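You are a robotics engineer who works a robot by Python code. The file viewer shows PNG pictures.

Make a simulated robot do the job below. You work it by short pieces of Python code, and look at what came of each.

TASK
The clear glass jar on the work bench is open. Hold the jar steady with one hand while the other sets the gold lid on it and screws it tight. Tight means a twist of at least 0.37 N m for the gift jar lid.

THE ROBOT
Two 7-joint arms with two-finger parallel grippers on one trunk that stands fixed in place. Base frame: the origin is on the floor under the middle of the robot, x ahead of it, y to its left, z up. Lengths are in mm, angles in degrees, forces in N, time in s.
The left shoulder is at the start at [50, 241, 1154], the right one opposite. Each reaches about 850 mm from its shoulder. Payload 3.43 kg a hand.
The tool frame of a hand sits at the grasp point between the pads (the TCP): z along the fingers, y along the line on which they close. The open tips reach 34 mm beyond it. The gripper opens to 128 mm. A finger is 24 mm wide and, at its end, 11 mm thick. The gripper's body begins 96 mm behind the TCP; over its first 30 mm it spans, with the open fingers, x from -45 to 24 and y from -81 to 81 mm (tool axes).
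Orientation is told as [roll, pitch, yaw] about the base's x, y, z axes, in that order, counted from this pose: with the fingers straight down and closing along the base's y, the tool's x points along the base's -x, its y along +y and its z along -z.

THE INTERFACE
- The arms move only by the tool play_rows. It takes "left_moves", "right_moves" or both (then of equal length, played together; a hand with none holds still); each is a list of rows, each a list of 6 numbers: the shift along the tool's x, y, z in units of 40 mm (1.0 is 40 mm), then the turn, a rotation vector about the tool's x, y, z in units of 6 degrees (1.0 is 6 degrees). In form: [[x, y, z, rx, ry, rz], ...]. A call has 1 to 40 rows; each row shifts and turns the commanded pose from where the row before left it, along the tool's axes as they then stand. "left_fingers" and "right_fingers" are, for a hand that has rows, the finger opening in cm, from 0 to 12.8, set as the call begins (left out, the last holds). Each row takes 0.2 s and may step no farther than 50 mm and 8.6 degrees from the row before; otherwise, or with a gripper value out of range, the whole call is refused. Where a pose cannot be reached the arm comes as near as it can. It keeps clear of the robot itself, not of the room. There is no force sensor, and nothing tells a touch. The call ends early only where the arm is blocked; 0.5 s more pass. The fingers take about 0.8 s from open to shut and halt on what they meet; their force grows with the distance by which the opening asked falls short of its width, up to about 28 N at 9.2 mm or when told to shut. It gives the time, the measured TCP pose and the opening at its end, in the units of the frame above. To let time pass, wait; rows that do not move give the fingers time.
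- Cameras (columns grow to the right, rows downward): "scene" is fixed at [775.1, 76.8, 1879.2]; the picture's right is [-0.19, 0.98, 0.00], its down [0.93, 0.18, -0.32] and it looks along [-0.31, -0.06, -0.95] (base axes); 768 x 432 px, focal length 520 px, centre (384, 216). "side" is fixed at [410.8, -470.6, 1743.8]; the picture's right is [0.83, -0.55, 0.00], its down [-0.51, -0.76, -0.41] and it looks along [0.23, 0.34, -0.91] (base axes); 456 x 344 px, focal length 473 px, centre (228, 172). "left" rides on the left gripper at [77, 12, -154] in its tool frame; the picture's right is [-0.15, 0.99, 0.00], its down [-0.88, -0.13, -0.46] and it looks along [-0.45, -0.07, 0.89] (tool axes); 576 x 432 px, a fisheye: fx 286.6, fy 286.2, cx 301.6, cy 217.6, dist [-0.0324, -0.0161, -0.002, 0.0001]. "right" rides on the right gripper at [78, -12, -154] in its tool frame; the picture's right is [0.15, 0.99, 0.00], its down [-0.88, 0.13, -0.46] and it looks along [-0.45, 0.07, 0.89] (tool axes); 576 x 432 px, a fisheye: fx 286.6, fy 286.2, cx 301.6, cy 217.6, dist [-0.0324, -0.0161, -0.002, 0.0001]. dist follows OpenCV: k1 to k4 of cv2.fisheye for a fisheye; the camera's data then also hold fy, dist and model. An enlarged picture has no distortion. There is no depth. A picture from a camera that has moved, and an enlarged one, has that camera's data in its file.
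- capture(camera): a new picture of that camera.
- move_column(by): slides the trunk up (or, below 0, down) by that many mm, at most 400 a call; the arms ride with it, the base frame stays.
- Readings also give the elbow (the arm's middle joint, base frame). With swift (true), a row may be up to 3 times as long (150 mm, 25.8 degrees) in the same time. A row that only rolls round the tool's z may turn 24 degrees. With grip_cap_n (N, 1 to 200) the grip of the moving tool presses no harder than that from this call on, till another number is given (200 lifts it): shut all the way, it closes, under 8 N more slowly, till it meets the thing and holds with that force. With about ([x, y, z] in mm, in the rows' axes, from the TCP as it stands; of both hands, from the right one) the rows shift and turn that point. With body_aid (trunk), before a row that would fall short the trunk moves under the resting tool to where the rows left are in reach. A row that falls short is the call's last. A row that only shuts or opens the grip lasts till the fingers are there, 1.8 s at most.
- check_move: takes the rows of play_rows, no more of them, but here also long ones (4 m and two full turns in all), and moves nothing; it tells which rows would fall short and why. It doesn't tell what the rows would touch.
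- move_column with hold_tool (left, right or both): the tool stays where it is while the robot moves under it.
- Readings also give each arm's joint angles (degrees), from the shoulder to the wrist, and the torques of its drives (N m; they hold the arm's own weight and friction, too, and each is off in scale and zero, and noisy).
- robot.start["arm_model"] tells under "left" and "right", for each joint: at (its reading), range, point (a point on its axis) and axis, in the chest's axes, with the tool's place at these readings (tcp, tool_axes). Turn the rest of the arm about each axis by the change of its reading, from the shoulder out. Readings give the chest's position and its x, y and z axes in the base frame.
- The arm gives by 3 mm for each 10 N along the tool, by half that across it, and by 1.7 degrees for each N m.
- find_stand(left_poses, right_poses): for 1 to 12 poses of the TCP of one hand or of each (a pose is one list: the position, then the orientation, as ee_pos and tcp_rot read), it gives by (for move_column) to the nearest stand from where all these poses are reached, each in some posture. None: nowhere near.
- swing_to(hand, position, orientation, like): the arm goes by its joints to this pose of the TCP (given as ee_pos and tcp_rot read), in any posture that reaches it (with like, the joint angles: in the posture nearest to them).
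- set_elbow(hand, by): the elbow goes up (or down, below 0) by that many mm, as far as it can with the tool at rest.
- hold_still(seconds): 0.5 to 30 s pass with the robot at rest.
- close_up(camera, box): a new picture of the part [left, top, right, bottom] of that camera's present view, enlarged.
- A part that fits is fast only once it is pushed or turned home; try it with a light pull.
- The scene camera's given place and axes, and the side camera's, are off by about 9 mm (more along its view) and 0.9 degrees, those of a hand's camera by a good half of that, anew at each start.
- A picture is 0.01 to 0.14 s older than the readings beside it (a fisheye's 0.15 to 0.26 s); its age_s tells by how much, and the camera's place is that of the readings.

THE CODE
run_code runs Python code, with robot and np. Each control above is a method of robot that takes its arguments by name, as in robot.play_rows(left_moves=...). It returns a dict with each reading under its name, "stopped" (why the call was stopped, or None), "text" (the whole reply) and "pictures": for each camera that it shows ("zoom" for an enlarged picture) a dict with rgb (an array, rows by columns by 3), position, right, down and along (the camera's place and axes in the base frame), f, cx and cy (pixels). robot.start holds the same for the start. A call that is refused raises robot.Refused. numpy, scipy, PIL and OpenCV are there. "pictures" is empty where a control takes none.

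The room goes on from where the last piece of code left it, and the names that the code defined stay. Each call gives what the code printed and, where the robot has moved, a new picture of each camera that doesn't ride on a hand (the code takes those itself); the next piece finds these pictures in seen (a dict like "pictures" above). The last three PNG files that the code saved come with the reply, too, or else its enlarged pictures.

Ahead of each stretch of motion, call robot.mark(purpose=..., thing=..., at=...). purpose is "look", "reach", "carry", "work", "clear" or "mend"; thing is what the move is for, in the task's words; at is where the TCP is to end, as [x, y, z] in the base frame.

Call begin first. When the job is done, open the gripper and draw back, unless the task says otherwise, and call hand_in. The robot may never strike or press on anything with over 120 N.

Request:
begin()

```text
The code runs in /workdir/runs/start0.
clock: 0.0
left_ee_pos: [501.0, 434.3, 1131.0]
left_tcp_rot: [0.0, 0.0, 0.1]
left_gripper_width: 128.2
left_joint angles: [122.0, 52.9, -102.1, 65.3, 101.8, -110.4, 12.6]
left_joint torques: [13.51, -1.21, 4.92, -0.41, -0.13, 0.07, 0.09]
left_elbow: [224.8, 477.2, 1256.5]
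right_ee_pos: [271.6, -254.7, 1144.7]
right_tcp_rot: [0.1, 0.0, -0.1]
right_gripper_width: 128.1
right_joint angles: [125.1, 62.9, -77.8, 124.9, -49.1, 113.6, -107.3]
right_joint torques: [7.01, -3.54, 3.95, -4.12, 0.0, 0.02, -0.01]
right_elbow: [177.2, -507.1, 1246.8]
trunk travel left (down, up): [-325.0, 76.0]
chest position: [-0.3, 0.1, 1153.6]
chest axes: [[1.0, 0.0, 0.0], [0.0, 1.0, 0.0], [0.0, 0.0, 1.0]]
at 0 s; pictures: scene, side
```

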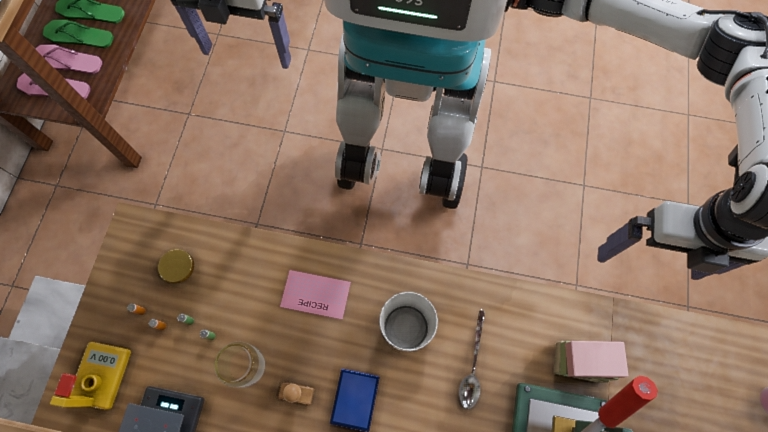

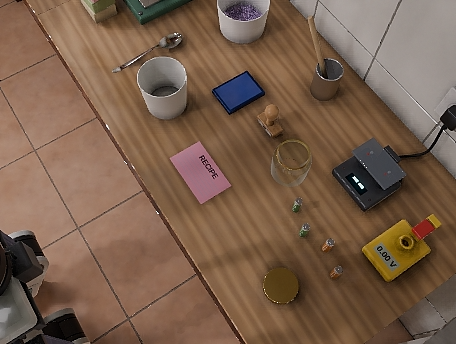

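```python
import json
print({k:(v if k!='pictures' else list(v.keys())) for k,v in robot.start.items() if k!='text'})
for k,p in robot.start['pictures'].items():
    print(k,{a:b for a,b in p.items() if a!='rgb'})
r=robot.close_up(camera='scene',box=[140,230,320,410])
print(r['text'])
z1=r['pictures']['zoom']
print({a:(b if a!='rgb' else b.shape) for a,b in z1.items()})
r=robot.close_up(camera='side',box=[230,110,350,210])
z2=r['pictures']['zoom']
print({a:(b if a!='rgb' else b.shape) for a,b in z2.items()})
r=robot.close_up(camera='side',box=[240,245,330,320])
z3=r['pictures']['zoom']
```

```text
{'stopped': None, 'clock': 0.0, 'left_ee_pos': [501.0, 434.3, 1131.0], 'left_tcp_rot': [0.0, 0.0, 0.1], 'left_gripper_width': 128.2, 'left_joint angles': [122.0, 52.9, -102.1, 65.3, 101.8, -110.4, 12.6], 'left_joint torques': [13.51, -1.21, 4.92, -0.41, -0.13, 0.07, 0.09], 'left_elbow': [224.8, 477.2, 1256.5], 'right_ee_pos': [271.6, -254.7, 1144.7], 'right_tcp_rot': [0.1, 0.0, -0.1], 'right_gripper_width': 128.1, 'right_joint angles': [125.1, 62.9, -77.8, 124.9, -49.1, 113.6, -107.3], 'right_joint torques': [7.01, -3.54, 3.95, -4.12, 0.0, 0.02, -0.01], 'right_elbow': [177.2, -507.1, 1246.8], 'trunk travel left (down, up)': [-325.0, 76.0], 'chest position': [-0.3, 0.1, 1153.6], 'chest axes': [[1.0, 0.0, 0.0], [0.0, 1.0, 0.0], [0.0, 0.0, 1.0]], 'pictures': ['scene', 'right', 'left', 'side'], 'arm_model': {'left': {'at': [122.05, 52.89, -102.08, 65.31, 101.85, -110.37, 12.57], 'range': [[-66.0, 170.0], [-23.0, 147.0], [-147.0, 147.0], [2.0, 144.0], [-164.0, 164.0], [-115.0, 115.0], [-172.0, 172.0]], 'point': [[50.0, 176.8, 0.0], [50.0, 241.2, 0.0], [97.6, 315.3, 29.8], [224.0, 476.6, 104.0], [314.7, 476.5, 141.3], [501.3, 435.1, 212.4], [501.4, 435.1, 157.4]], 'axis': [[0.0, -1.0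, 0.0], [-0.5306, 0.0, 0.8476], [-0.5114, -0.7975, -0.3201], [0.3774, 0.1262, -0.9174], [-0.9151, 0.203, -0.3485], [-0.2167, -0.9762, 0.0003], [-0.0004, 0.0004, 1.0]], 'slides': [False, False, False, False, False, False, False], 'tcp': [501.4, 435.0, -23.6], 'tool_axes': [[-1.0, -0.001, -0.0004], [-0.001, 1.0, -0.0004], [0.0004, -0.0004, -1.0]]}, 'right': {'at': [125.06, 62.95, -77.77, 124.9, -49.09, 113.65, -107.31], 'range': [[-66.0, 170.0], [-23.0, 147.0], [-147.0, 147.0], [2.0, 144.0], [-164.0, 164.0], [-115.0, 115.0], [-172.0, 172.0]], 'point': [[50.0, -176.7, 0.0], [50.0, -241.1, 0.0], [84.6, -324.0, 24.3], [177.2, -508.3, 94.5], [216.1, -433.9, 145.1], [271.5, -255.6, 227.3], [271.6, -255.5, 172.3]], 'axis': [[0.0, -1.0, 0.0], [0.5745, 0.0, -0.8185], [0.3723, -0.8906, 0.2613], [-0.7158, -0.0963, 0.6916], [0.2715, 0.8741, 0.4027], [-0.955, 0.2967, -0.0003], [0.0008, 0.0016, -1.0]], 'slides': [False, False, False, False, False, False, False], 'tcp': [271.7, -255.2, -8.7], 'tool_axes': [[-1.0, -0.0008, -0.0008], [-0.0008, 1.0, 0.0016], [0.0008, 0.0016, -1.0]]}}}
scene {'position': array([ 775.1,   76.8, 1879.2]), 'right': array([-0.194,  0.981,  0.   ]), 'down': array([ 0.9298,  0.1838, -0.319 ]), 'along': array([-0.3129, -0.0619, -0.9478]), 'f': 519.6, 'cx': 384.0, 'cy': 216.0, 'age_s': 0.097}
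right {'position': array([ 194. , -265.4, 1298.9]), 'right': array([-1.465e-01,  9.892e-01,  6.000e-04]), 'down': array([0.8795, 0.13  , 0.4578]), 'along': array([ 0.4528,  0.0676, -0.8891]), 'f': 286.6, 'cx': 301.6, 'cy': 217.6, 'fy': 286.2, 'dist': array([-0.0324, -0.0161, -0.002 ,  0.0001]), 'model': 'fisheye', 'age_s': 0.171}
left {'position': array([ 424.8,  446.2, 1284.4]), 'right': array([1.446e-01, 9.895e-01, 5.000e-04]), 'down': array([ 0.8809, -0.129 ,  0.4556]), 'along': array([ 0.4509, -0.0655, -0.8902]), 'f': 286.6, 'cx': 301.6, 'cy': 217.6, 'fy': 286.2, 'dist': array([-0.0324, -0.0161, -0.002 ,  0.0001]), 'model': 'fisheye', 'age_s': 0.214}
side {'position': array([ 410.8, -470.6, 1743.8]), 'right': array([ 0.8321, -0.5546,  0.    ]), 'down': array([-0.5059, -0.7592, -0.4095]), 'along': array([ 0.2271,  0.3408, -0.9123]), 'f': 472.6, 'cx': 228.0, 'cy': 172.0, 'age_s': 0.067}
2.40 times; it has an f, cx and cy of its own
{'position': array([ 775.1,   76.8, 1879.2]), 'right': array([-0.194,  0.981,  0.   ]), 'down': array([ 0.9298,  0.1838, -0.319 ]), 'along': array([-0.3129, -0.0619, -0.9478]), 'f': 1247.1, 'cx': 753.6, 'cy': -33.6, 'age_s': 0.097, 'rgb': (432, 768, 3)}
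{'position': array([ 410.8, -470.6, 1743.8]), 'right': array([ 0.8321, -0.5546,  0.    ]), 'down': array([-0.5059, -0.7592, -0.4095]), 'along': array([ 0.2271,  0.3408, -0.9123]), 'f': 1625.6, 'cx': 14.7, 'cy': 213.3, 'age_s': 0.067, 'rgb': (344, 456, 3)}
at 0 s; pictures: 002_zoom.png, 003_zoom.png, 004_zoom.png
```

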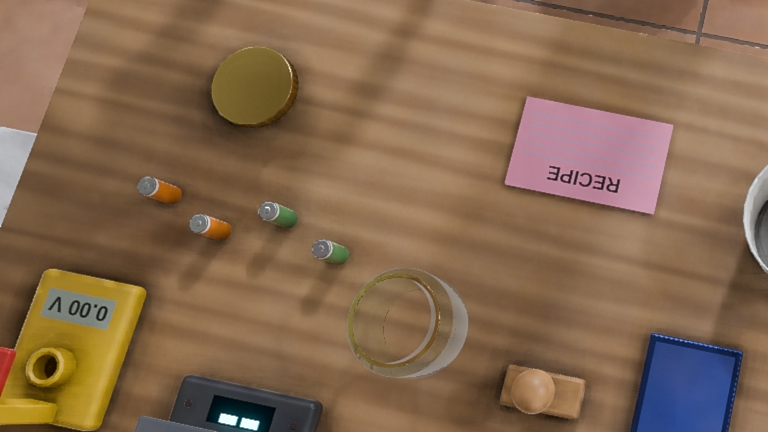

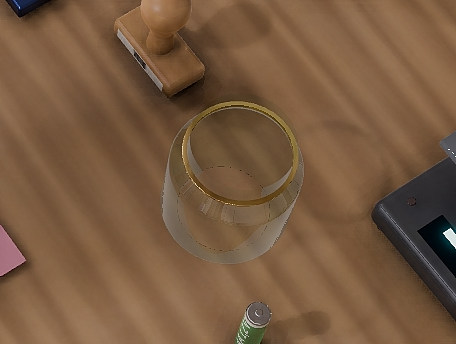

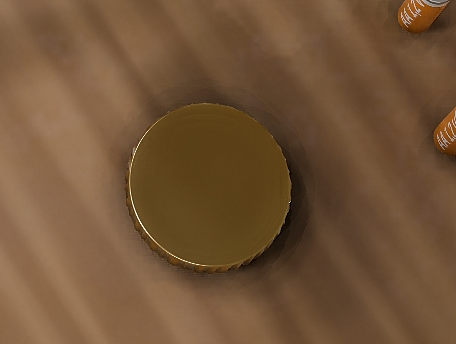

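```python
import cv2
from PIL import Image
def ray(p,u,v):
    if p.get('model')=='fisheye':
        K=np.array([[p['f'],0,p['cx']],[0,p['fy'],p['cy']],[0,0,1]])
        xy=cv2.fisheye.undistortPoints(np.array([[[u,v]]],float),K,np.array(p['dist']))[0,0]
        x,y=xy
    else:
        x=(u-p['cx'])/p['f'];y=(v-p['cy'])/p['f']
    d=x*np.array(p['right'])+y*np.array(p['down'])+np.array(p['along'])
    return np.array(p['position'],float),d/np.linalg.norm(d)
def tri(*obs):
    A=np.zeros((3,3));b=np.zeros(3);R=[]
    for p,u,v in obs:
        o,d=ray(p,u,v);M=np.eye(3)-np.outer(d,d);A+=M;b+=M@o;R.append((o,M))
    X=np.linalg.solve(A,b)
    return X.round(1),[round(float(np.linalg.norm(M@(X-o))),1) for o,M in R]
def onz(p,u,v,z):
    o,d=ray(p,u,v);return (o+d*(z-o[2])/d[2])
def proj(p,X):
    X=np.atleast_2d(np.array(X,float))-np.array(p['position'])
    c=np.stack([X@np.array(p['right']),X@np.array(p['down']),X@np.array(p['along'])],1)
    if p.get('model')=='fisheye':
        K=np.array([[p['f'],0,p['cx']],[0,p['fy'],p['cy']],[0,0,1]])
        return cv2.fisheye.distortPoints((c[:,:2]/c[:,2:])[None],K,np.array(p['dist']))[0]
    return c[:,:2]/c[:,2:]*p['f']+[p['cx'],p['cy']]
S=robot.start['pictures']['scene'];D=robot.start['pictures']['side']
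print('lid top',tri((z1,253,86),(z3,210,184)))
print('jar top',tri((z1,394,321),(z2,241,153)))
print('batt g2 top',tri((z1,322,250),(z2,258,314)))
print('stamp',tri((z1,532,391),(z2,166,8)))
for a,b in [((290,270),(170,158)),((351,281),(198,142)),((342,319),(231,184)),((281,307),(201,204))]:
    pass
for a,b in [((290,270),(201,204)),((351,281),(170,158)),((342,319),(198,142)),((281,307),(231,184))]:
    print('card',tri((S,*a),(D,*b)))
Image.fromarray(robot.start['pictures']['right']['rgb']).save('r0.png')
Image.fromarray(robot.start['pictures']['left']['rgb']).save('l0.png')
r=robot.close_up(camera='scene',box=[200,330,290,402]); z4=r['pictures']['zoom']
Image.fromarray(z4['rgb']).save('z4.png')
```

```text
lid top (array([ 605.5, -389.4,  819.4]), [14.2, 14.2])
jar top (array([ 771. , -196.5,  880.6]), [13.6, 13.6])
batt g2 top (array([ 728.6, -277.1,  850.7]), [14.4, 14.4])
stamp (array([800.3, -82.8, 862.3]), [13.7, 13.7])
card (array([ 566.3, -157.5,  807.5]), [12.6, 12.6])
card (array([565.6, -27.7, 807. ]), [10.8, 10.8])
card (array([642.3, -27.5, 802.1]), [14.4, 14.4])
card (array([ 644.7, -155.2,  808.7]), [13.4, 13.4])
at 0 s; pictures: r0.png, l0.png, z4.png
```

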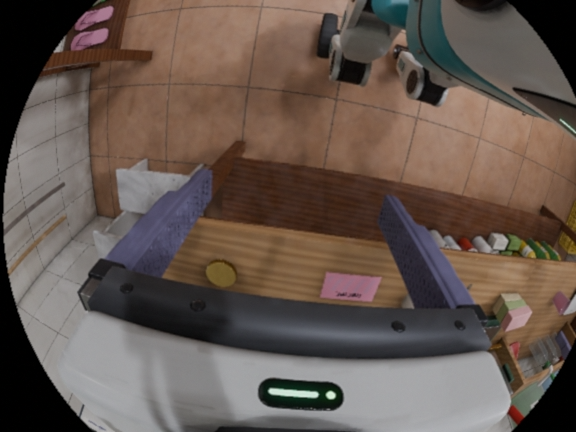

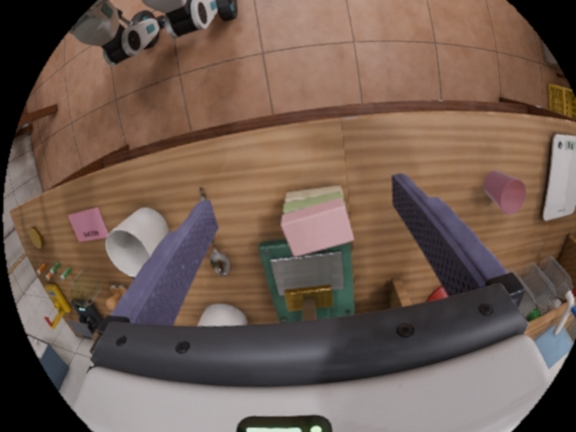

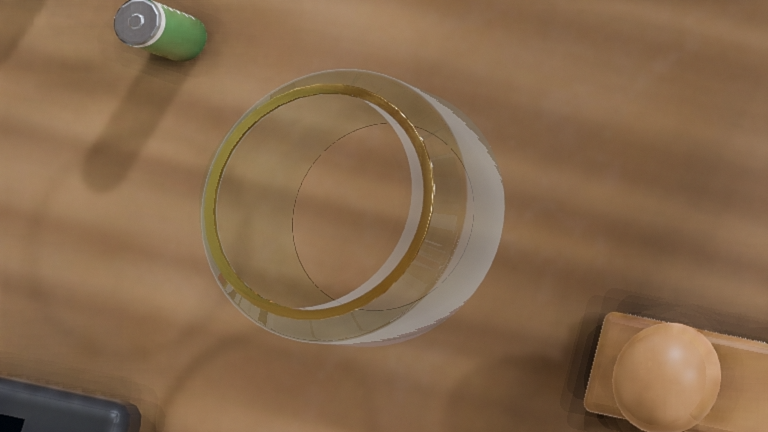

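```python
def zoom(cam,box,name=None):
    r=robot.close_up(camera=cam,box=box);z=r['pictures']['zoom']
    if name: Image.fromarray(z['rgb']).save(name)
    return z
za=zoom('scene',[160,0,310,84],'za.png')
zb=zoom('scene',[580,190,768,296],'zb.png')
zc=zoom('right',[190,220,400,320],'zc.png')
print({a:(b if a!='rgb' else b.shape) for a,b in zc.items()})
```

```text
{'position': array([ 194. , -265.4, 1298.9]), 'right': array([-1.465e-01,  9.892e-01,  6.000e-04]), 'down': array([0.8795, 0.13  , 0.4578]), 'along': array([ 0.4528,  0.0676, -0.8891]), 'f': 707.4, 'cx': 308.0, 'cy': 143.3, 'age_s': 0.171, 'rgb': (576, 576, 3)}
at 0 s; pictures: za.png, zb.png, zc.png
```

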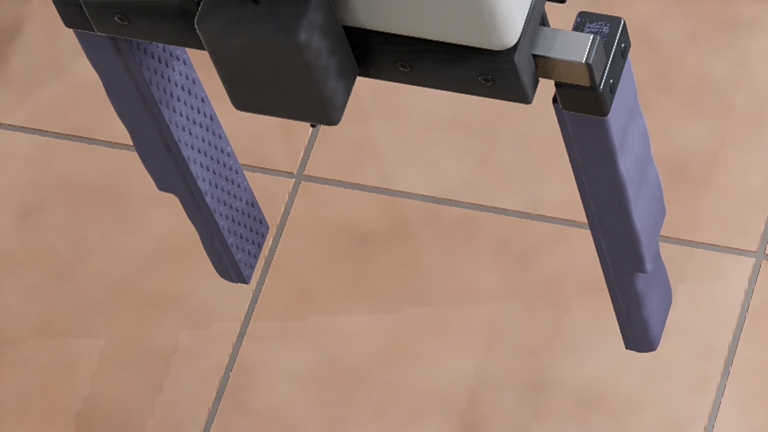

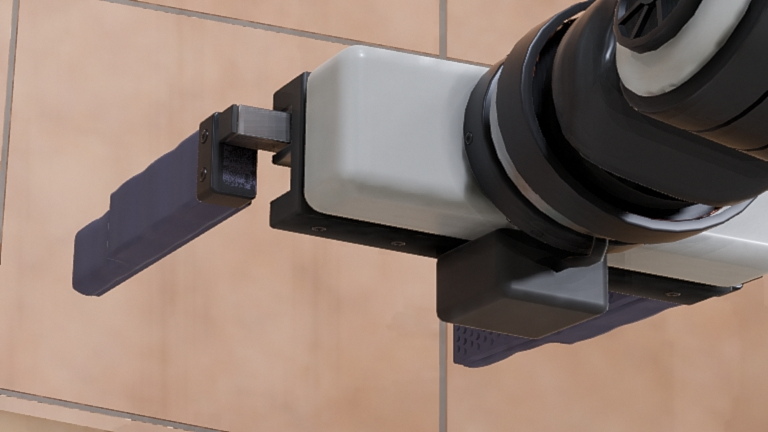

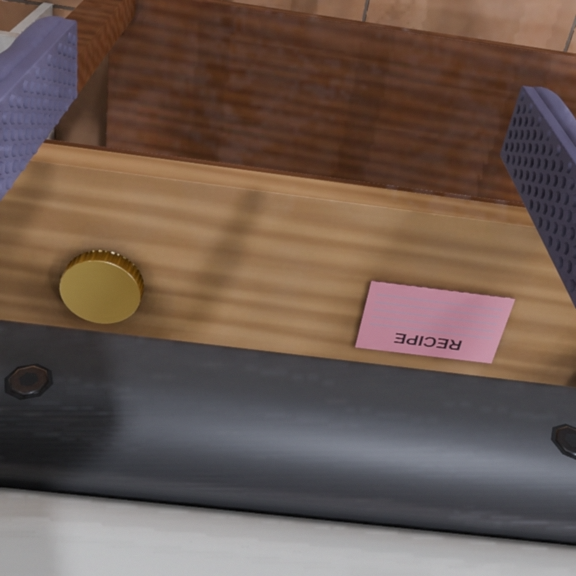

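```python
zd=zoom('left',[20,170,240,330],'zd.png')
ze=zoom('side',[100,20,280,210],'ze.png')
zf=zoom('scene',[270,255,510,420],'zf.png')
for z in (zd,ze,zf):print({a:(b if a!='rgb' else b.shape) for a,b in z.items()})
```

```text
{'position': array([ 424.8,  446.2, 1284.4]), 'right': array([1.446e-01, 9.895e-01, 5.000e-04]), 'down': array([ 0.8809, -0.129 ,  0.4556]), 'along': array([ 0.4509, -0.0655, -0.8902]), 'f': 235.8, 'cx': 505.6, 'cy': 70.0, 'age_s': 0.214, 'rgb': (576, 576, 3)}
{'position': array([ 410.8, -470.6, 1743.8]), 'right': array([ 0.8321, -0.5546,  0.    ]), 'down': array([-0.5059, -0.7592, -0.4095]), 'along': array([ 0.2271,  0.3408, -0.9123]), 'f': 855.6, 'cx': 296.8, 'cy': 275.2, 'age_s': 0.067, 'rgb': (344, 456, 3)}
{'position': array([ 775.1,   76.8, 1879.2]), 'right': array([-0.194,  0.981,  0.   ]), 'down': array([ 0.9298,  0.1838, -0.319 ]), 'along': array([-0.3129, -0.0619, -0.9478]), 'f': 1360.4, 'cx': 368.3, 'cy': -102.1, 'age_s': 0.097, 'rgb': (432, 768, 3)}
at 0 s; pictures: zd.png, ze.png, zf.png
```

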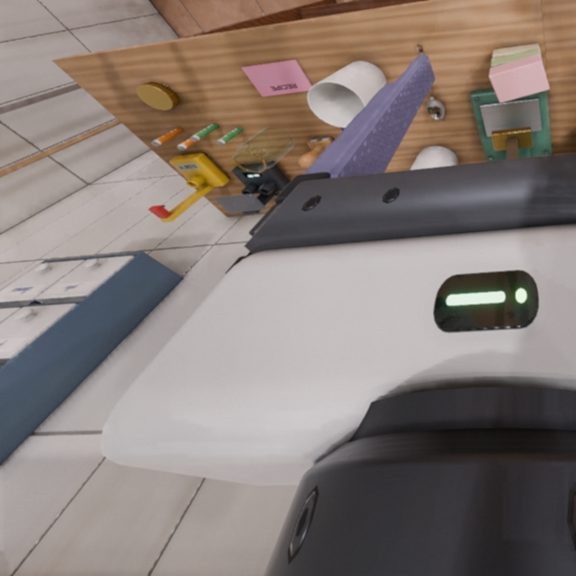

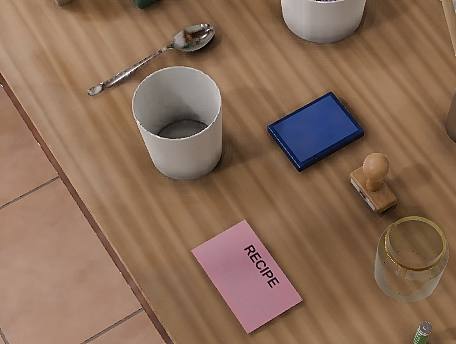

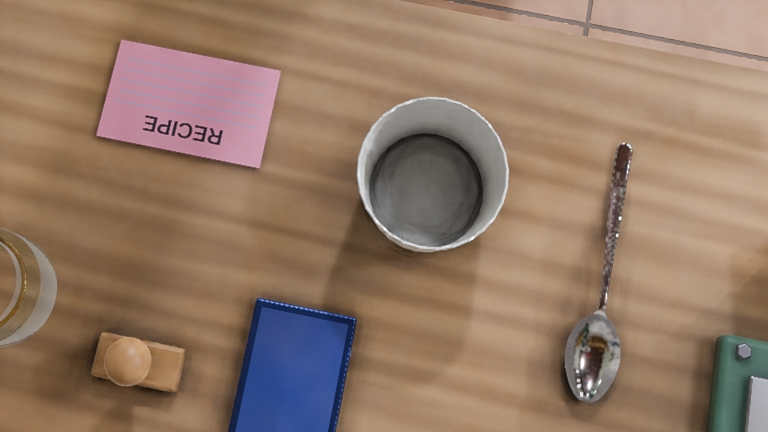

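```python
from scipy.spatial.transform import Rotation as Rot
from scipy.optimize import least_squares
R0=np.diag([-1.,1,-1])
def Rof(rpy): return Rot.from_euler('xyz',rpy,degrees=True).as_matrix()@R0
def rpy_of(R): return Rot.from_matrix(R@R0.T).as_euler('xyz',degrees=True)
def corr(p,c):
    q=dict(p);M=Rot.from_rotvec(np.radians(c[3:6])).as_matrix()
    q['position']=np.array(p['position'])+c[:3]
    for k in('right','down','along'):q[k]=M@np.array(p[k])
    return q
# overlay finger-tip predictions
for nm,z,pos,rot in (('za',za,robot.start['right_ee_pos'],robot.start['right_tcp_rot']),('zb',zb,robot.start['left_ee_pos'],robot.start['left_tcp_rot'])):
    R=Rof(rot)
    for sy in(-1,1):
        for sx in(-1,1):
            print(nm,sx,sy,proj(z,np.array(pos)+R@[sx*12,sy*64,34]).round(0),proj(z,np.array(pos)+R@[sx*12,sy*75,34]).round(0))
R=Rof(robot.start['right_tcp_rot'])
for sy in(-1,1):
    for sx in(-1,1):
        print('zc',sx,sy,proj(zc,np.array(robot.start['right_ee_pos'])+R@[sx*12,sy*64,34]).round(0))
obs={
'cA':[('s',zf,122,40),('d',ze,248,333),('r',zc,371,281),('l',zd,242,67)],
'cB':[('s',zf,281,71),('d',ze,191,250),('r',zc,515,298),('l',zd,296,59)],
'cC':[('s',zf,259,168),('d',ze,245,219),('r',zc,491,363)],
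'cD':[('s',zf,96,135),('d',ze,303,299),('r',zc,355,347),('l',zd,263,97)],
'lid':[('s',z1,253,86),('d',z3,210,184),('r',zc,100,292),('l',zd,154,97)],
'jar':[('s',z4,319,201),('d',z2,241,153)],
'bg2':[('s',z4,137,22),('d',z2,258,314),('l',zd,222,141)],
'stamp':[('s',zf,127,361),('d',ze,376,166),('l',zd,307,160)],
'cup':[('s',zf,433,174),('d',ze,177,103),('l',zd,334,104)],
'spoon':[('s',zf,626,143),('d',ze,88,93),('l',zd,420,45)],
'pad1':[('s',zf,257,298),('d',ze,299,168)],
'pad2':[('s',zf,357,318),('d',ze,267,126)],
'corner':[('s',S,115,205),('l',zd,53,61)],
}
anch=[]
names=list(obs);cams=['s','d','r','l'];sig={'s':(6,.55),'d':(6,.55),'r':(3,.3),'l':(3,.3)}
def run_ba():
    X0=np.array([tri(*[(p,u,v) for c,p,u,v in obs[n]])[0] for n in names])
    def res(x):
        C={c:x[6*i:6*i+6] for i,c in enumerate(cams)};X=x[24:].reshape(-1,3);r=[]
        for c in cams: r+=list(C[c][:3]/sig[c][0])+list(C[c][3:]/sig[c][1])
        for n,P in zip(names,X):
            for c,p,u,v in obs[n]:
                r+=list((proj(corr(p,C[c]),P)[0]-[u,v])/1.3)
        for c,p,u,v,P,s in anch: r+=list((proj(corr(p,C[c]),P)[0]-[u,v])/s)
        zs=X[:4,2];r+=list((zs-zs.mean())/.3)
        return np.array(r)
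    s=least_squares(res,np.r_[np.zeros(24),X0.ravel()],loss='soft_l1')
    return s
s=run_ba()
for i,c in enumerate(cams):print(c,s.x[6*i:6*i+6].round(2))
for n,P in zip(names,s.x[24:].reshape(-1,3)):print(n,P.round(1))
print(s.fun.round(1))
```

```text
za -1 -1 [[289. 271.]] [[258. 266.]]
za 1 -1 [[309. 213.]] [[279. 208.]]
za -1 1 [[652. 333.]] [[684. 339.]]
za 1 1 [[670. 274.]] [[702. 280.]]
zb -1 -1 [[ 94. 263.]] [[ 65. 258.]]
zb 1 -1 [[ 98. 204.]] [[ 69. 199.]]
zb -1 1 [[436. 327.]] [[466. 332.]]
zb 1 1 [[437. 266.]] [[466. 272.]]
zc -1 -1 [[80. 93.]]
zc 1 -1 [[80. 13.]]
zc -1 1 [[510. 152.]]
zc 1 1 [[533.  78.]]
s [ -3.2   -0.47 -12.78   0.19   0.48  -0.26]
d [ 4.07 -1.91  1.27 -0.03 -0.57 -0.14]
r [-0.12 -0.51  4.77 -0.01 -0.2  -0.04]
l [-0.02  1.15 -1.72  0.25  0.03  0.06]
cA [ 568.7 -155.5  816.7]
cB [568.7 -27.5 816.7]
cC [645.7 -28.  816.7]
cD [ 645.1 -156.1  816.7]
lid [ 605.8 -385.1  827.2]
jar [ 769.1 -195.   891.7]
bg2 [ 727.3 -274.9  861.3]
stamp [798.3 -82.7 877.6]
cup [638.  100.4 913.9]
spoon [573.8 245.  817.4]
pad1 [739.1  -8.2 825. ]
pad2 [739.2  66.6 825.6]
corner [ 498.3 -564.5  808.2]
[-0.5 -0.1 -2.1  0.3  0.9 -0.5  0.7 -0.3  0.2 -0.  -1.  -0.3 -0.  -0.2
  1.6 -0.  -0.7 -0.1 -0.   0.4 -0.6  0.8  0.1  0.2 -0.2  0.  -0.1 -0.1
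  0.2  0.  -0.2 -0.  -0.2 -0.2 -0.  -0.   0.1  0.1  0.3  0.2 -0.1  0.1
  0.1  0.2  0.2 -0.1  0.2  0.3  0.   0.4 -0.   0.1 -0.3 -0.8 -0.2 -0.4
 -0.1 -0.3 -0.7 -0.   0.8 -0.3 -0.2  0.1 -0.5  0.   0.5  0.   0.7  0.4
 -1.6  0.5  0.1 -0.1  0.3 -0.1  0.  -0.1 -0.4 -0.5  0.  -0.3  4.   0.4
  0.   0.4 -0.3 -0.  -0.7 -0.5  0.1 -0.1  0.2 -0.  -0.1  0.1 -0.2  0.
 -0.  -0.2  0.1  0.1 -0.  -0.   0.   0. ]
at 0 s; pictures: none, as the robot has not moved
```

```python
Rr=Rof(robot.start['right_tcp_rot']);Pr=np.array(robot.start['right_ee_pos'])
Rl=Rof(robot.start['left_tcp_rot']);Pl=np.array(robot.start['left_ee_pos'])
anch=[('s',za,437,316.5,Pr+Rr@[-11,0,34],4),('s',zb,277,330,Pl+Rl@[-11,0,34],5),
('r',zc,76.5,57,Pr+Rr@[0,-64,34],3),('r',zc,512.5,121,Pr+Rr@[0,64,34],3)]
del obs['corner'];names=list(obs)
s=run_ba()
CC={c:s.x[6*i:6*i+6] for i,c in enumerate(cams)}
for c in cams:print(c,CC[c].round(2))
PT={n:P for n,P in zip(names,s.x[24:].reshape(-1,3))}
for n in names:print(n,PT[n].round(1))
print(s.fun[-12:].round(1))
zt=PT['cA'][2]
def circ(p,pts,z):
    P=np.array([onz(p,u,v,z)[:2] for u,v in pts])
    A=np.c_[2*P,np.ones(len(P))];x=np.linalg.lstsq(A,(P**2).sum(1),rcond=None)[0]
    r=np.sqrt(x[2]+x[0]**2+x[1]**2)
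    return x[:2].round(1),round(2*r,1),(np.linalg.norm(P-x[:2],axis=1)-r).round(1)
print('lid',circ(corr(z3,CC['d']),[(130,185),(207,104),(290,185),(210,266),(152,127),(267,242)],PT['lid'][2]))
print('jar rim',circ(corr(z4,CC['s']),[(203,210),(330,84),(436,195),(305,319)],PT['jar'][2]))
print('jar foot',circ(corr(z2,CC['d']),[(162,205),(185,248),(225,263),(265,254),(288,222)],zt+2))
print('jar foot',circ(corr(z4,CC['s']),[(505,205),(490,270),(450,318),(485,142),(400,341)],zt+2))
print('bench edge',[onz(corr(S,CC['s']),u,v,zt).round(0) for u,v in[(115,205),(360,247),(612,293),(60,350)]])
for rp in ([0,0,0],[0,-30,0],[0,-45,0],[0,-60,0]):
    print(rp,Rof(rp)[:,2].round(2),robot.find_stand(right_poses=[[769,-195,860]+rp])['text'])
```

```text
s [-11.35  -1.76 -18.15   0.26   0.5   -0.07]
d [ 3.07  0.38 -1.79  0.   -0.33  0.01]
r [-2.82  1.32  1.95 -0.01 -0.2   0.04]
l [-2.5   0.18 -2.36  0.19  0.26 -0.07]
cA [ 562.3 -154.3  818.4]
cB [562.1 -27.2 818.4]
cC [638.4 -27.6 818.4]
cD [ 638.2 -154.7  818.4]
lid [ 599.8 -382.4  828.4]
jar [ 761.6 -193.1  892.7]
bg2 [ 720.3 -272.6  862.3]
stamp [790.3 -81.4 878.7]
cup [630.6  99.8 916.1]
spoon [566.3 243.3 820.2]
pad1 [731.1  -7.5 826.7]
pad2 [730.9  66.7 827.4]
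[ 0.1 -0.1 -0.3 -0.5  0.3  0.4 -0.  -0.7 -0.  -0.   0.   0. ]
lid (array([ 599.7, -382.3]), np.float64(66.7), array([ 0. ,  0.1,  0.2,  0.3, -0.2, -0.4]))
jar rim (array([ 761.3, -192.9]), np.float64(68.4), array([ 0.4, -0.4,  0.4, -0.4]))
jar foot (array([ 762.2, -193.2]), np.float64(79.8), array([ 0. ,  0. , -0.3,  0.3, -0.1]))
jar foot (array([ 762.3, -190.8]), np.float64(76.7), array([-0., -0.,  0.,  0., -0.]))
bench edge [array([ 497., -555.,  818.]), array([486., -24., 818.]), array([481., 497., 818.]), array([ 802., -552.,  818.])]
[0, 0, 0] [ 0.  0. -1.] by: None
[0, -30, 0] [ 0.5   0.   -0.87] by: None
[0, -45, 0] [ 0.71  0.   -0.71] by: -100.0
[0, -60, 0] [ 0.87  0.   -0.5 ] by: -100.0
at 0 s; pictures: scene, side
```

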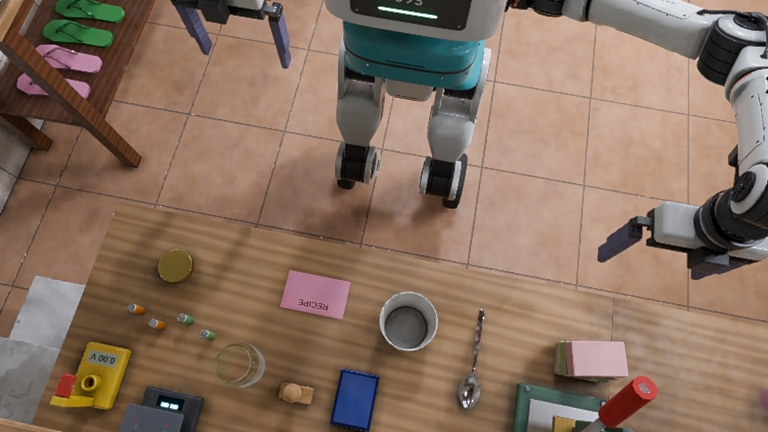

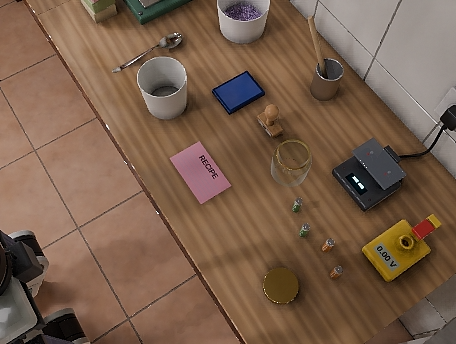

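```python
zl=zoom('scene',[148,243,204,290],'zl.png')
zj=zoom('side',[262,132,322,194])
Image.fromarray(zj['rgb']).resize((912,688),Image.LANCZOS).save('zj.png')
zr=zoom('right',[196,252,246,296],'zr.png')
```

```text
at 0 s; pictures: zl.png, zj.png, zr.png
```

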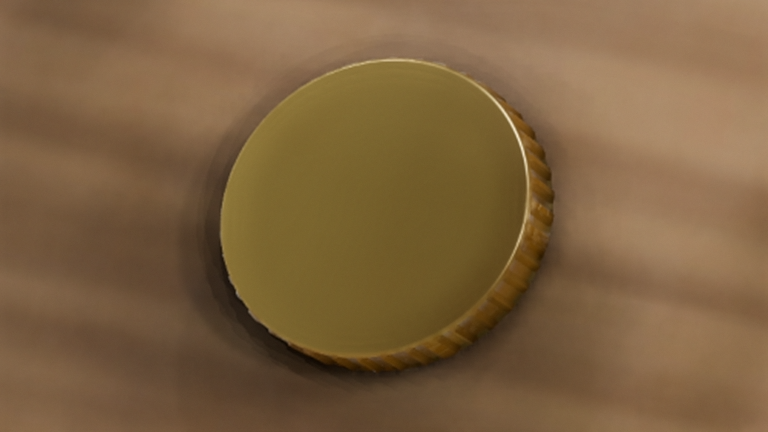

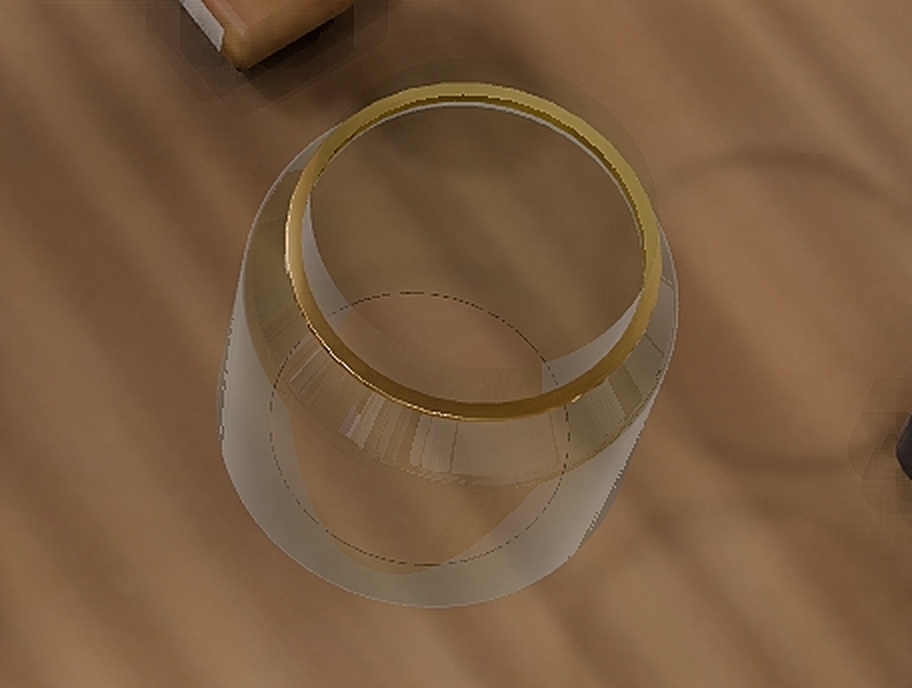

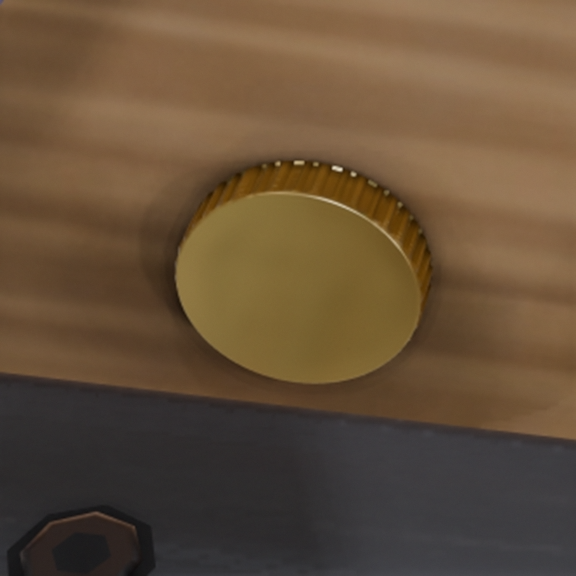

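```python
def ring(c,d,z,n=90):
    t=np.linspace(0,2*np.pi,n);return np.c_[c[0]+d/2*np.cos(t),c[1]+d/2*np.sin(t),np.full(n,z)]
def overlay(p,curves,name,sc=1):
    im=cv2.resize(p['rgb'],None,fx=sc,fy=sc,interpolation=cv2.INTER_CUBIC).copy()
    cols=[(255,0,0),(0,255,0),(0,128,255),(255,255,0),(255,0,255),(0,255,255)]
    for i,c in enumerate(curves):
        for u,v in proj(p,c)*sc:
            if abs(u)<5000 and abs(v)<5000: cv2.circle(im,(int(round(u)),int(round(v))),1,cols[i%6],-1)
    Image.fromarray(im).save(name)
L=np.array([599.7,-382.3]);J=np.array([761.6,-193.0])
overlay(corr(zl,CC['s']),[ring(L,66.5,828.4),ring(L,68,817.5)],'o1.png')
overlay(corr(zj,CC['d']),[ring(J,68.4,892.7),ring(J,80,877),ring(J,80,822),ring(J,60,818)],'o2.png',2)
overlay(corr(zr,CC['r']),[ring(L,66.5,828.4),ring(L,68,817.5)],'o3.png')
```

```text
at 0 s; pictures: o1.png, o2.png, o3.png
```

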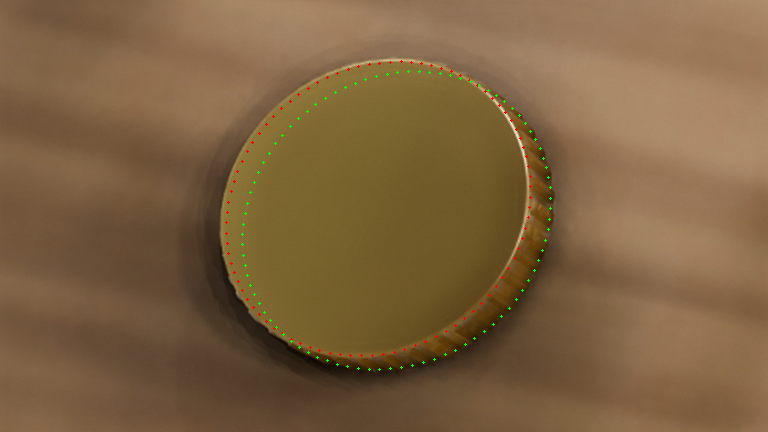

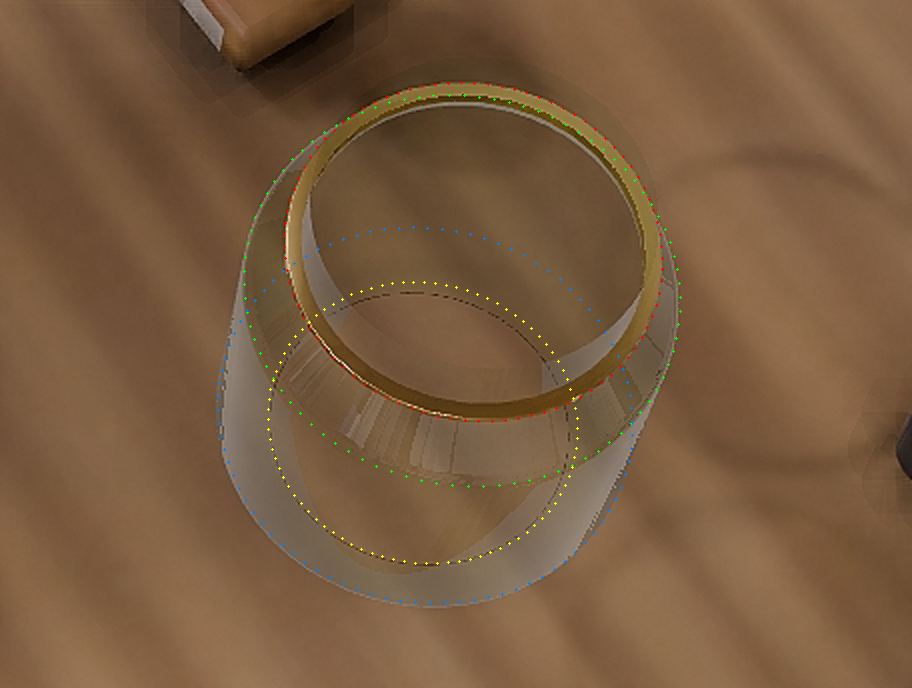

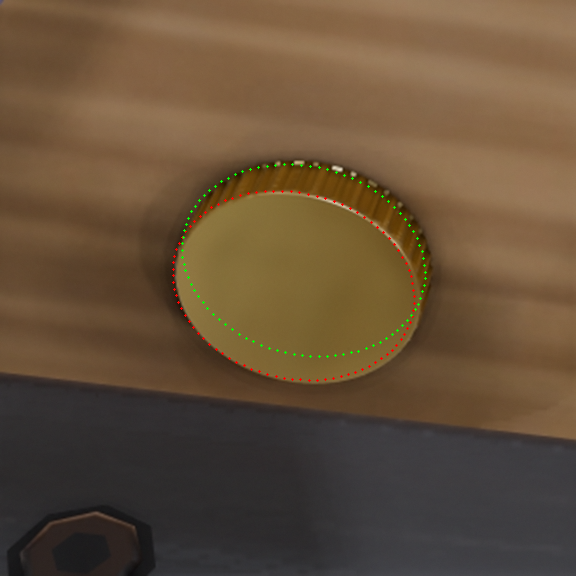

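```python
AM=robot.start['arm_model']
def fk(h,q,chest=np.array([0,0,1153.6])):
    m=AM[h];R=np.eye(3);t=np.zeros(3);pts=[]
    for a0,p,ax,qi in zip(m['at'],m['point'],m['axis'],q):
        p=np.array(p);ax=np.array(ax)/np.linalg.norm(ax)
        pts.append(R@p+t+chest)
        Ri=Rot.from_rotvec(ax*np.radians(qi-a0)).as_matrix()
        t=R@(p-Ri@p)+t;R=R@Ri
    return R@np.array(m['tcp'])+t+chest,R@np.array(m['tool_axes']).T,pts
def ik(h,P,R,q0,chest,w=0.02):
    rg=np.array(AM[h]['range'])
    def res(q):
        p,r,_=fk(h,q,chest)
        return np.r_[p-P,np.degrees(Rot.from_matrix(r@R.T).as_rotvec())*3,w*(q-q0)]
    s=least_squares(res,np.clip(q0,rg[:,0]+.1,rg[:,1]-.1),bounds=(rg[:,0],rg[:,1]))
    return s.x,np.linalg.norm(s.fun[:6])
def side_R(phi,th):
    phi,th=np.radians([phi,th])
    z=np.array([np.cos(th)*np.cos(phi),np.cos(th)*np.sin(phi),-np.sin(th)])
    x=np.array([np.sin(th)*np.cos(phi),np.sin(th)*np.sin(phi),np.cos(th)])
    return np.c_[x,np.cross(z,x),z]
for th in (15,20,25):
  for off in (10,15,20):
    R=side_R(-31,th);P=np.r_[J,848]-off*R[:,2]
    print(th,off,P.round(0),rpy_of(R).round(1),robot.find_stand(left_poses=[list(P)+list(rpy_of(R))])['text'], 'wristdist@-130',np.linalg.norm(P-236*R[:,2]-[50,241,1024]).round(0))
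zg=zoom('scene',[500,310,768,432],'zg.png')
zh=zoom('left',[240,170,470,340],'zh.png')
```

```text
15 10 [ 753. -188.  851.] [  0.  75. 149.] by: None wristdist@-130 606.0
15 15 [ 749. -186.  852.] [  0.  75. 149.] by: None wristdist@-130 601.0
15 20 [ 745. -183.  853.] [  0.  75. 149.] by: None wristdist@-130 596.0
20 10 [ 754. -188.  851.] [  0.  70. 149.] by: None wristdist@-130 609.0
20 15 [ 750. -186.  853.] [  0.  70. 149.] by: None wristdist@-130 604.0
20 20 [ 745. -183.  855.] [  0.  70. 149.] by: None wristdist@-130 600.0
25 10 [ 754. -188.  852.] [  0.  65. 149.] by: None wristdist@-130 615.0
25 15 [ 750. -186.  854.] [  0.  65. 149.] by: None wristdist@-130 610.0
25 20 [ 746. -184.  856.] [  0.  65. 149.] by: None wristdist@-130 605.0
at 0 s; pictures: scene, side, zg.png, zh.png
```

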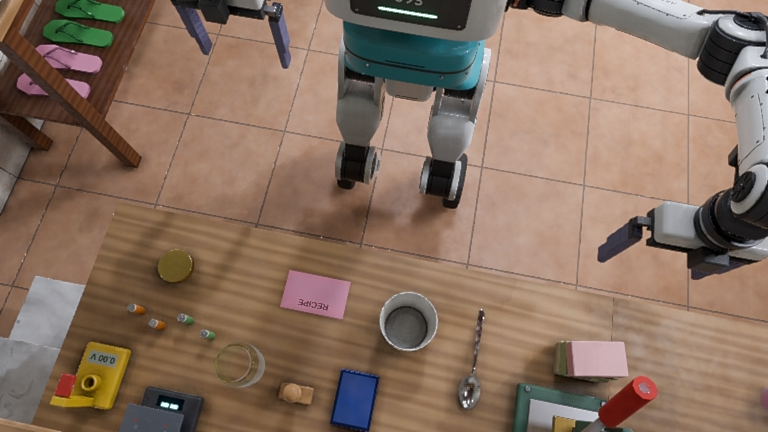

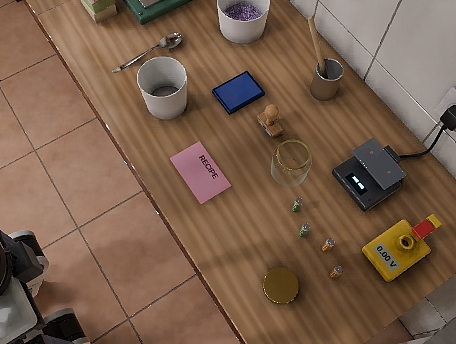

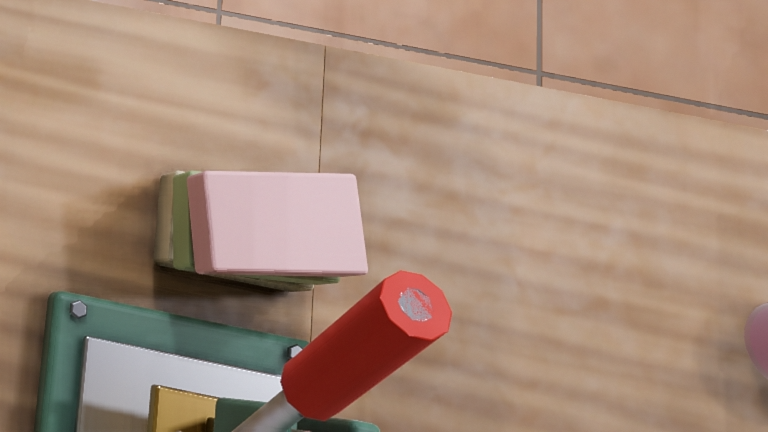

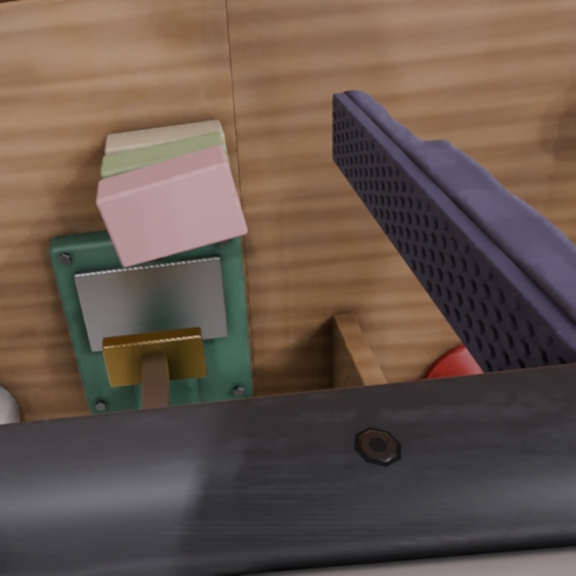

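```python
print('soap',tri((corr(zg,CC['s']),367,272),(corr(zh,CC['l']),247,232)),tri((corr(zg,CC['s']),205,173),(corr(zh,CC['l']),102,205)))
def seg(P0,Ra,P1,Rb):
    return list(Ra.T@(np.array(P1)-P0)/40)+list(np.degrees(Rot.from_matrix(Ra.T@Rb).as_rotvec())/6)
for th in (10,20):
  for off in (20,25,30,40,50,70):
    R=side_R(-31,th);P=np.r_[J,848]-off*R[:,2]
    R2=R@np.diag([-1,-1,1])
    print(th,off,robot.find_stand(left_poses=[list(P)+list(rpy_of(R))])['text'],robot.find_stand(left_poses=[list(P)+list(rpy_of(R2))])['text'],np.linalg.norm(P-236*R[:,2]-[50,241,954]).round(0))
R=side_R(-31,20);P=np.r_[J,848]-20*R[:,2]
r=robot.check_move(left_moves=[seg(Pl,Rl,P,R)]);print(r['text'])
```

```text
soap (array([650.7, 491.5, 920.9]), [1.3, 1.3]) (array([612.1, 391.5, 921.5]), [2.8, 2.8])
10 20 by: None by: None 585.0
10 25 by: -200.0 by: -200.0 580.0
10 30 by: -200.0 by: -200.0 575.0
10 40 by: -200.0 by: -200.0 565.0
10 50 by: -200.0 by: -200.0 555.0
10 70 by: -200.0 by: -200.0 535.0
20 20 by: None by: None 593.0
20 25 by: None by: None 588.0
20 30 by: None by: None 584.0
20 40 by: -200.0 by: -200.0 574.0
20 50 by: -200.0 by: -200.0 565.0
20 70 by: -200.0 by: -200.0 546.0
left hand would fall short: row 1 (row 1: the arm would meet the robot's body; short by 35.0 mm and 7.0 degrees; the last pose is in reach with the trunk moved by -150.0 mm; with body_aid the robot looks for a place from which the rows are in reach)
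at 0 s; pictures: scene, side
```

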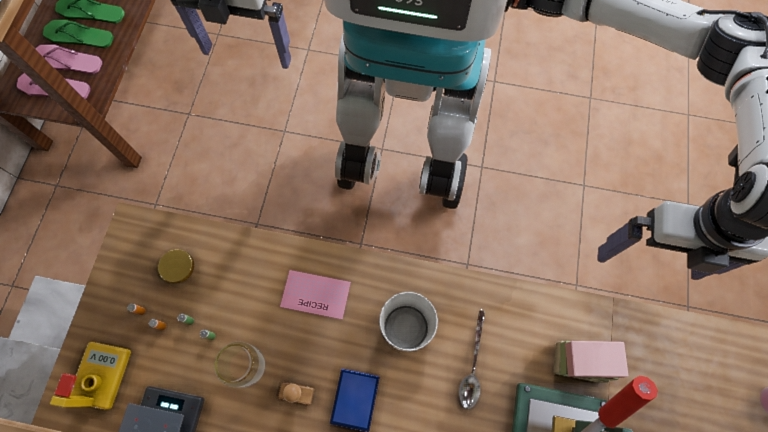

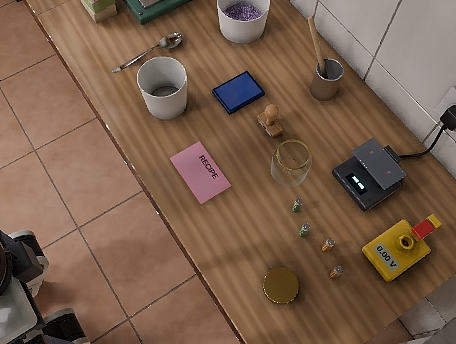

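```python
from scipy.interpolate import CubicSpline, PchipInterpolator
def rows_of(P0,Ra,poses):
    rows=[];P=np.array(P0,float);R=Ra
    for p,r in poses:
        rows.append([float(v) for v in seg(P,R,p,r)]);P=np.array(p,float);R=r
    return rows
def lim(rows):
    a=np.array(rows);return (np.linalg.norm(a[:,:3],axis=1).max()*40).round(1),(np.linalg.norm(a[:,3:],axis=1).max()*6).round(1)
def ease(n,a=0.25):
    t=(np.arange(n)+.5)/n;v=np.minimum(1,np.minimum(t,1-t)/a*0.75+0.25);return np.cumsum(v)/v.sum()
def path(keys,ts,n,mk,a=0.2):
    f=PchipInterpolator(ts,np.array(keys,float));return [(k[:3],mk(*k[3:])) for k in f(ease(n,a)*ts[-1])]
GRl=side_R(-31,20);GPl=np.r_[J,848]-19*GRl[:,2]
PRE=GPl-105*GRl[:,2]
print(GPl,PRE)
up=np.array([0,0,150.])
def test_left(keys,ts,n=28,tail=True):
    ps=path(keys,ts,n,side_R)
    if tail: ps+= [(PRE+(GPl-PRE)*k/4,GRl) for k in (1,2,3,4)]
    rows=rows_of(Pl-up,Rl,ps)
    print(lim(rows),robot.check_move(left_moves=rows)['text'])
    q=np.array(robot.start['left_joint angles'])
    for i,(p,r) in enumerate(ps):
        q,e=ik('left',p,r,q,np.array([0,0,1003.6]))
        if i%4==3 or i==len(ps)-1:print(i,p.round(0),q.round(0),round(e,1))
    return ps
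print(side_R(180,90).round(2))
keys=[[501,434.3,981,-180,90],[520,220,1020,-115,68],[560,0,990,-60,40],list(PRE)+[-31,20]]
ps=test_left(keys,[0,1,2,3])
keys=[[501,434.3,981,180,90],[520,220,1020,100,80],[560,0,990,20,50],list(PRE)+[-31,20]]
ps=test_left(keys,[0,1,2,3],n=34)
```

```text
[ 746.29599804 -183.80442791  854.49838272] [ 661.72125038 -132.98679268  890.41049777]
[[-1.  0. -0.]
 [ 0.  1.  0.]
 [ 0.  0. -1.]]
(np.float64(30.4), np.float64(8.6)) left hand would fall short: row 23, 24, 25, 27 (row 23: joint 3, 5, 7 at its end (1 is at the shoulder); short by 9.0 mm and 3.0 degrees; another posture of the arm reaches the last pose; with body_aid the robot looks for a place from which the rows are in reach)
3 [504. 379. 998.] [ 122.   45. -102.   61.  108. -115.   35.] 0.0
7 [ 514.  275. 1017.] [ 122.   33. -105.   52.  125. -114.   74.] 0.0
11 [ 527.  163. 1018.] [ 121.   33. -103.   62.  138.  -95.  113.] 0.0
15 [ 547.   47. 1001.] [ 122.   36. -107.   85.  135.  -56.  150.] 0.0
19 [578. -41. 974.] [ 138.   16. -137.   96.  145.  -10.  172.] 0.0
23 [ 629. -106.  924.] [ 132.   -5. -147.   88.  164.   15.  172.] 14.7
27 [ 662. -133.  890.] [ 121.   -9. -147.   77.  164.   21.  170.] 27.5
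31 [ 746. -184.  854.] [  94.  -23. -147.   24.  156.   -3.  172.] 16.7
(np.float64(26.3), np.float64(9.5)) every row is in reach
3 [503. 393. 994.] [ 122.   49. -100.   67.  104. -112.    3.] 0.0
7 [ 510.  314. 1012.] [ 121.   39.  -97.   66.  106. -115.  -17.] 0.0
11 [ 520.  224. 1020.] [ 122.   25.  -99.   63.  107. -115.  -41.] 0.0
15 [ 532.  128. 1014.] [ 122.   11.  -98.   63.  101. -111.  -65.] 0.0
19 [550.  35. 999.] [122.   3. -99.  73.  89. -99. -82.] 0.0
23 [576. -36. 976.] [ 120.    2. -101.   84.   74.  -81.  -91.] 0.0
27 [617. -94. 936.] [ 113.    4. -107.   87.   52.  -59.  -93.] 0.0
31 [ 652. -126.  900.] [ 103.    5. -110.   82.   32.  -42.  -90.] 0.0
35 [ 704. -158.  872.] [  96.   -4. -112.   61.   30.  -29.  -93.] 0.0
37 [ 746. -184.  854.] [  90.  -18. -116.   32.   50.  -16. -112.] 0.0
at 0 s; pictures: scene, side
```

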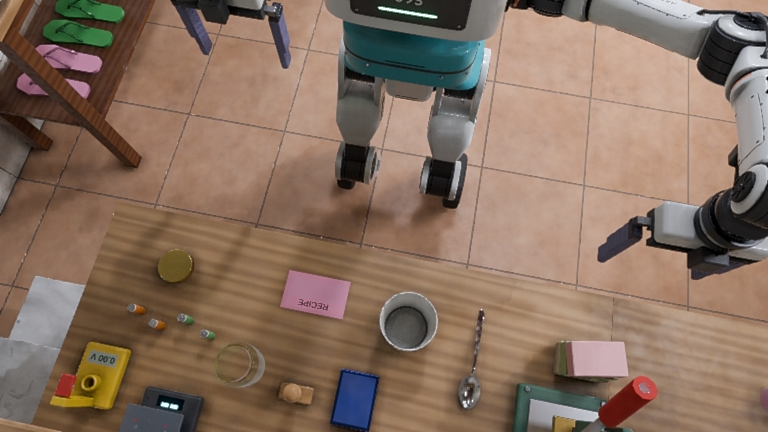

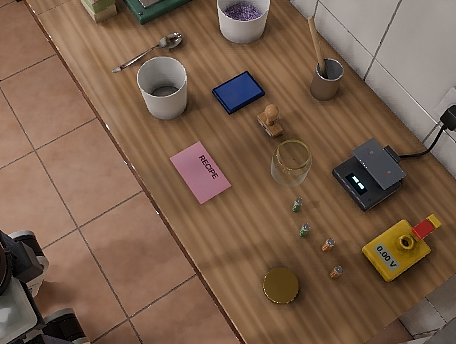

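```python
def down_R(yaw): return Rof([0,0,yaw])
chest=np.array([0,0,1003.6])
W=np.array([592,-215.])
q=np.array(robot.start['right_joint angles'])
for P,yaw in [([400,-310,990],0),([600,-382,930],0),([600,-382,854],0),([600,-382,950],0),([592,-215,960],0),([592,-215,930],0),([592,-215,930],-90),([592,-215,930],-180),([592,-215,930],-270)]:
    q,e=ik('right',np.array(P),down_R(yaw),q,chest);print(P,yaw,q.round(0),round(e,1),fk('right',q,chest)[2][3].round(0))
keysL=[[501,434.3,981,180,90],[520,220,1020,100,80],[560,0,990,20,50],list(PRE)+[-31,20]]
pl=path(keysL,[0,1,2,3],12,side_R)
pr=path([[271.6,-254.7,994.7,0],[450,-325,985,0],[595,-380,930,0]],[0,1,2],12,down_R)
WL=np.r_[W,848]-19*GRl[:,2]
pl+=[(GPl,GRl),(GPl+[-30,15,25],GRl),(WL+[10,10,30],GRl),(WL,GRl)]
pr+=[(np.r_[L,854],down_R(0)),(np.r_[L,930],down_R(0)),(np.array([595,-330,965]),down_R(0)),(np.r_[W,960],down_R(0))]
for y in range(0,-331,-30):
    pl.append((WL,GRl));pr.append((np.r_[W,930],down_R(y)))
r=robot.check_move(left_moves=rows_of(Pl-up,Rl,pl),right_moves=rows_of(Pr-up,Rr,pr));print(len(pl),r['text'])
```

```text
[400, -310, 990] 0 [ 119.   59.  -86.  101.  -68.  115. -133.] 0.0 [ 205. -495. 1092.]
[600, -382, 930] 0 [ 106.   34.  -88.   41.  -90.  106. -172.] 3.7 [ 308. -397. 1078.]
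[600, -382, 854] 0 [  98.   38.  -89.   48.  -89.   99. -170.] 0.0 [ 305. -414. 1042.]
[600, -382, 950] 0 [ 108.   33.  -88.   40.  -90.  108. -172.] 6.6 [ 307. -394. 1087.]
[592, -215, 960] 0 [ 108.   20.  -85.   47.  -85.  109. -152.] 0.0 [ 333. -330. 1096.]
[592, -215, 930] 0 [ 105.   23.  -86.   52.  -85.  106. -150.] 0.0 [ 333. -342. 1080.]
[592, -215, 930] -90 [106.  23. -88.  52. -83. 105. -60.] 0.0 [ 332. -343. 1084.]
[592, -215, 930] -180 [107.  23. -91.  52. -81. 104.  30.] 0.0 [ 331. -343. 1089.]
[592, -215, 930] -270 [109.  23. -95.  52. -78. 103. 120.] 0.0 [ 329. -342. 1096.]
28 right hand would fall short: row 14 (row 14: joint 7 at its end (1 is at the shoulder); short by 25.0 mm and 0.0 degrees; another posture of the arm reaches the last pose; with body_aid the robot looks for a place from which the rows are in reach)
at 0 s; pictures: scene, side
```

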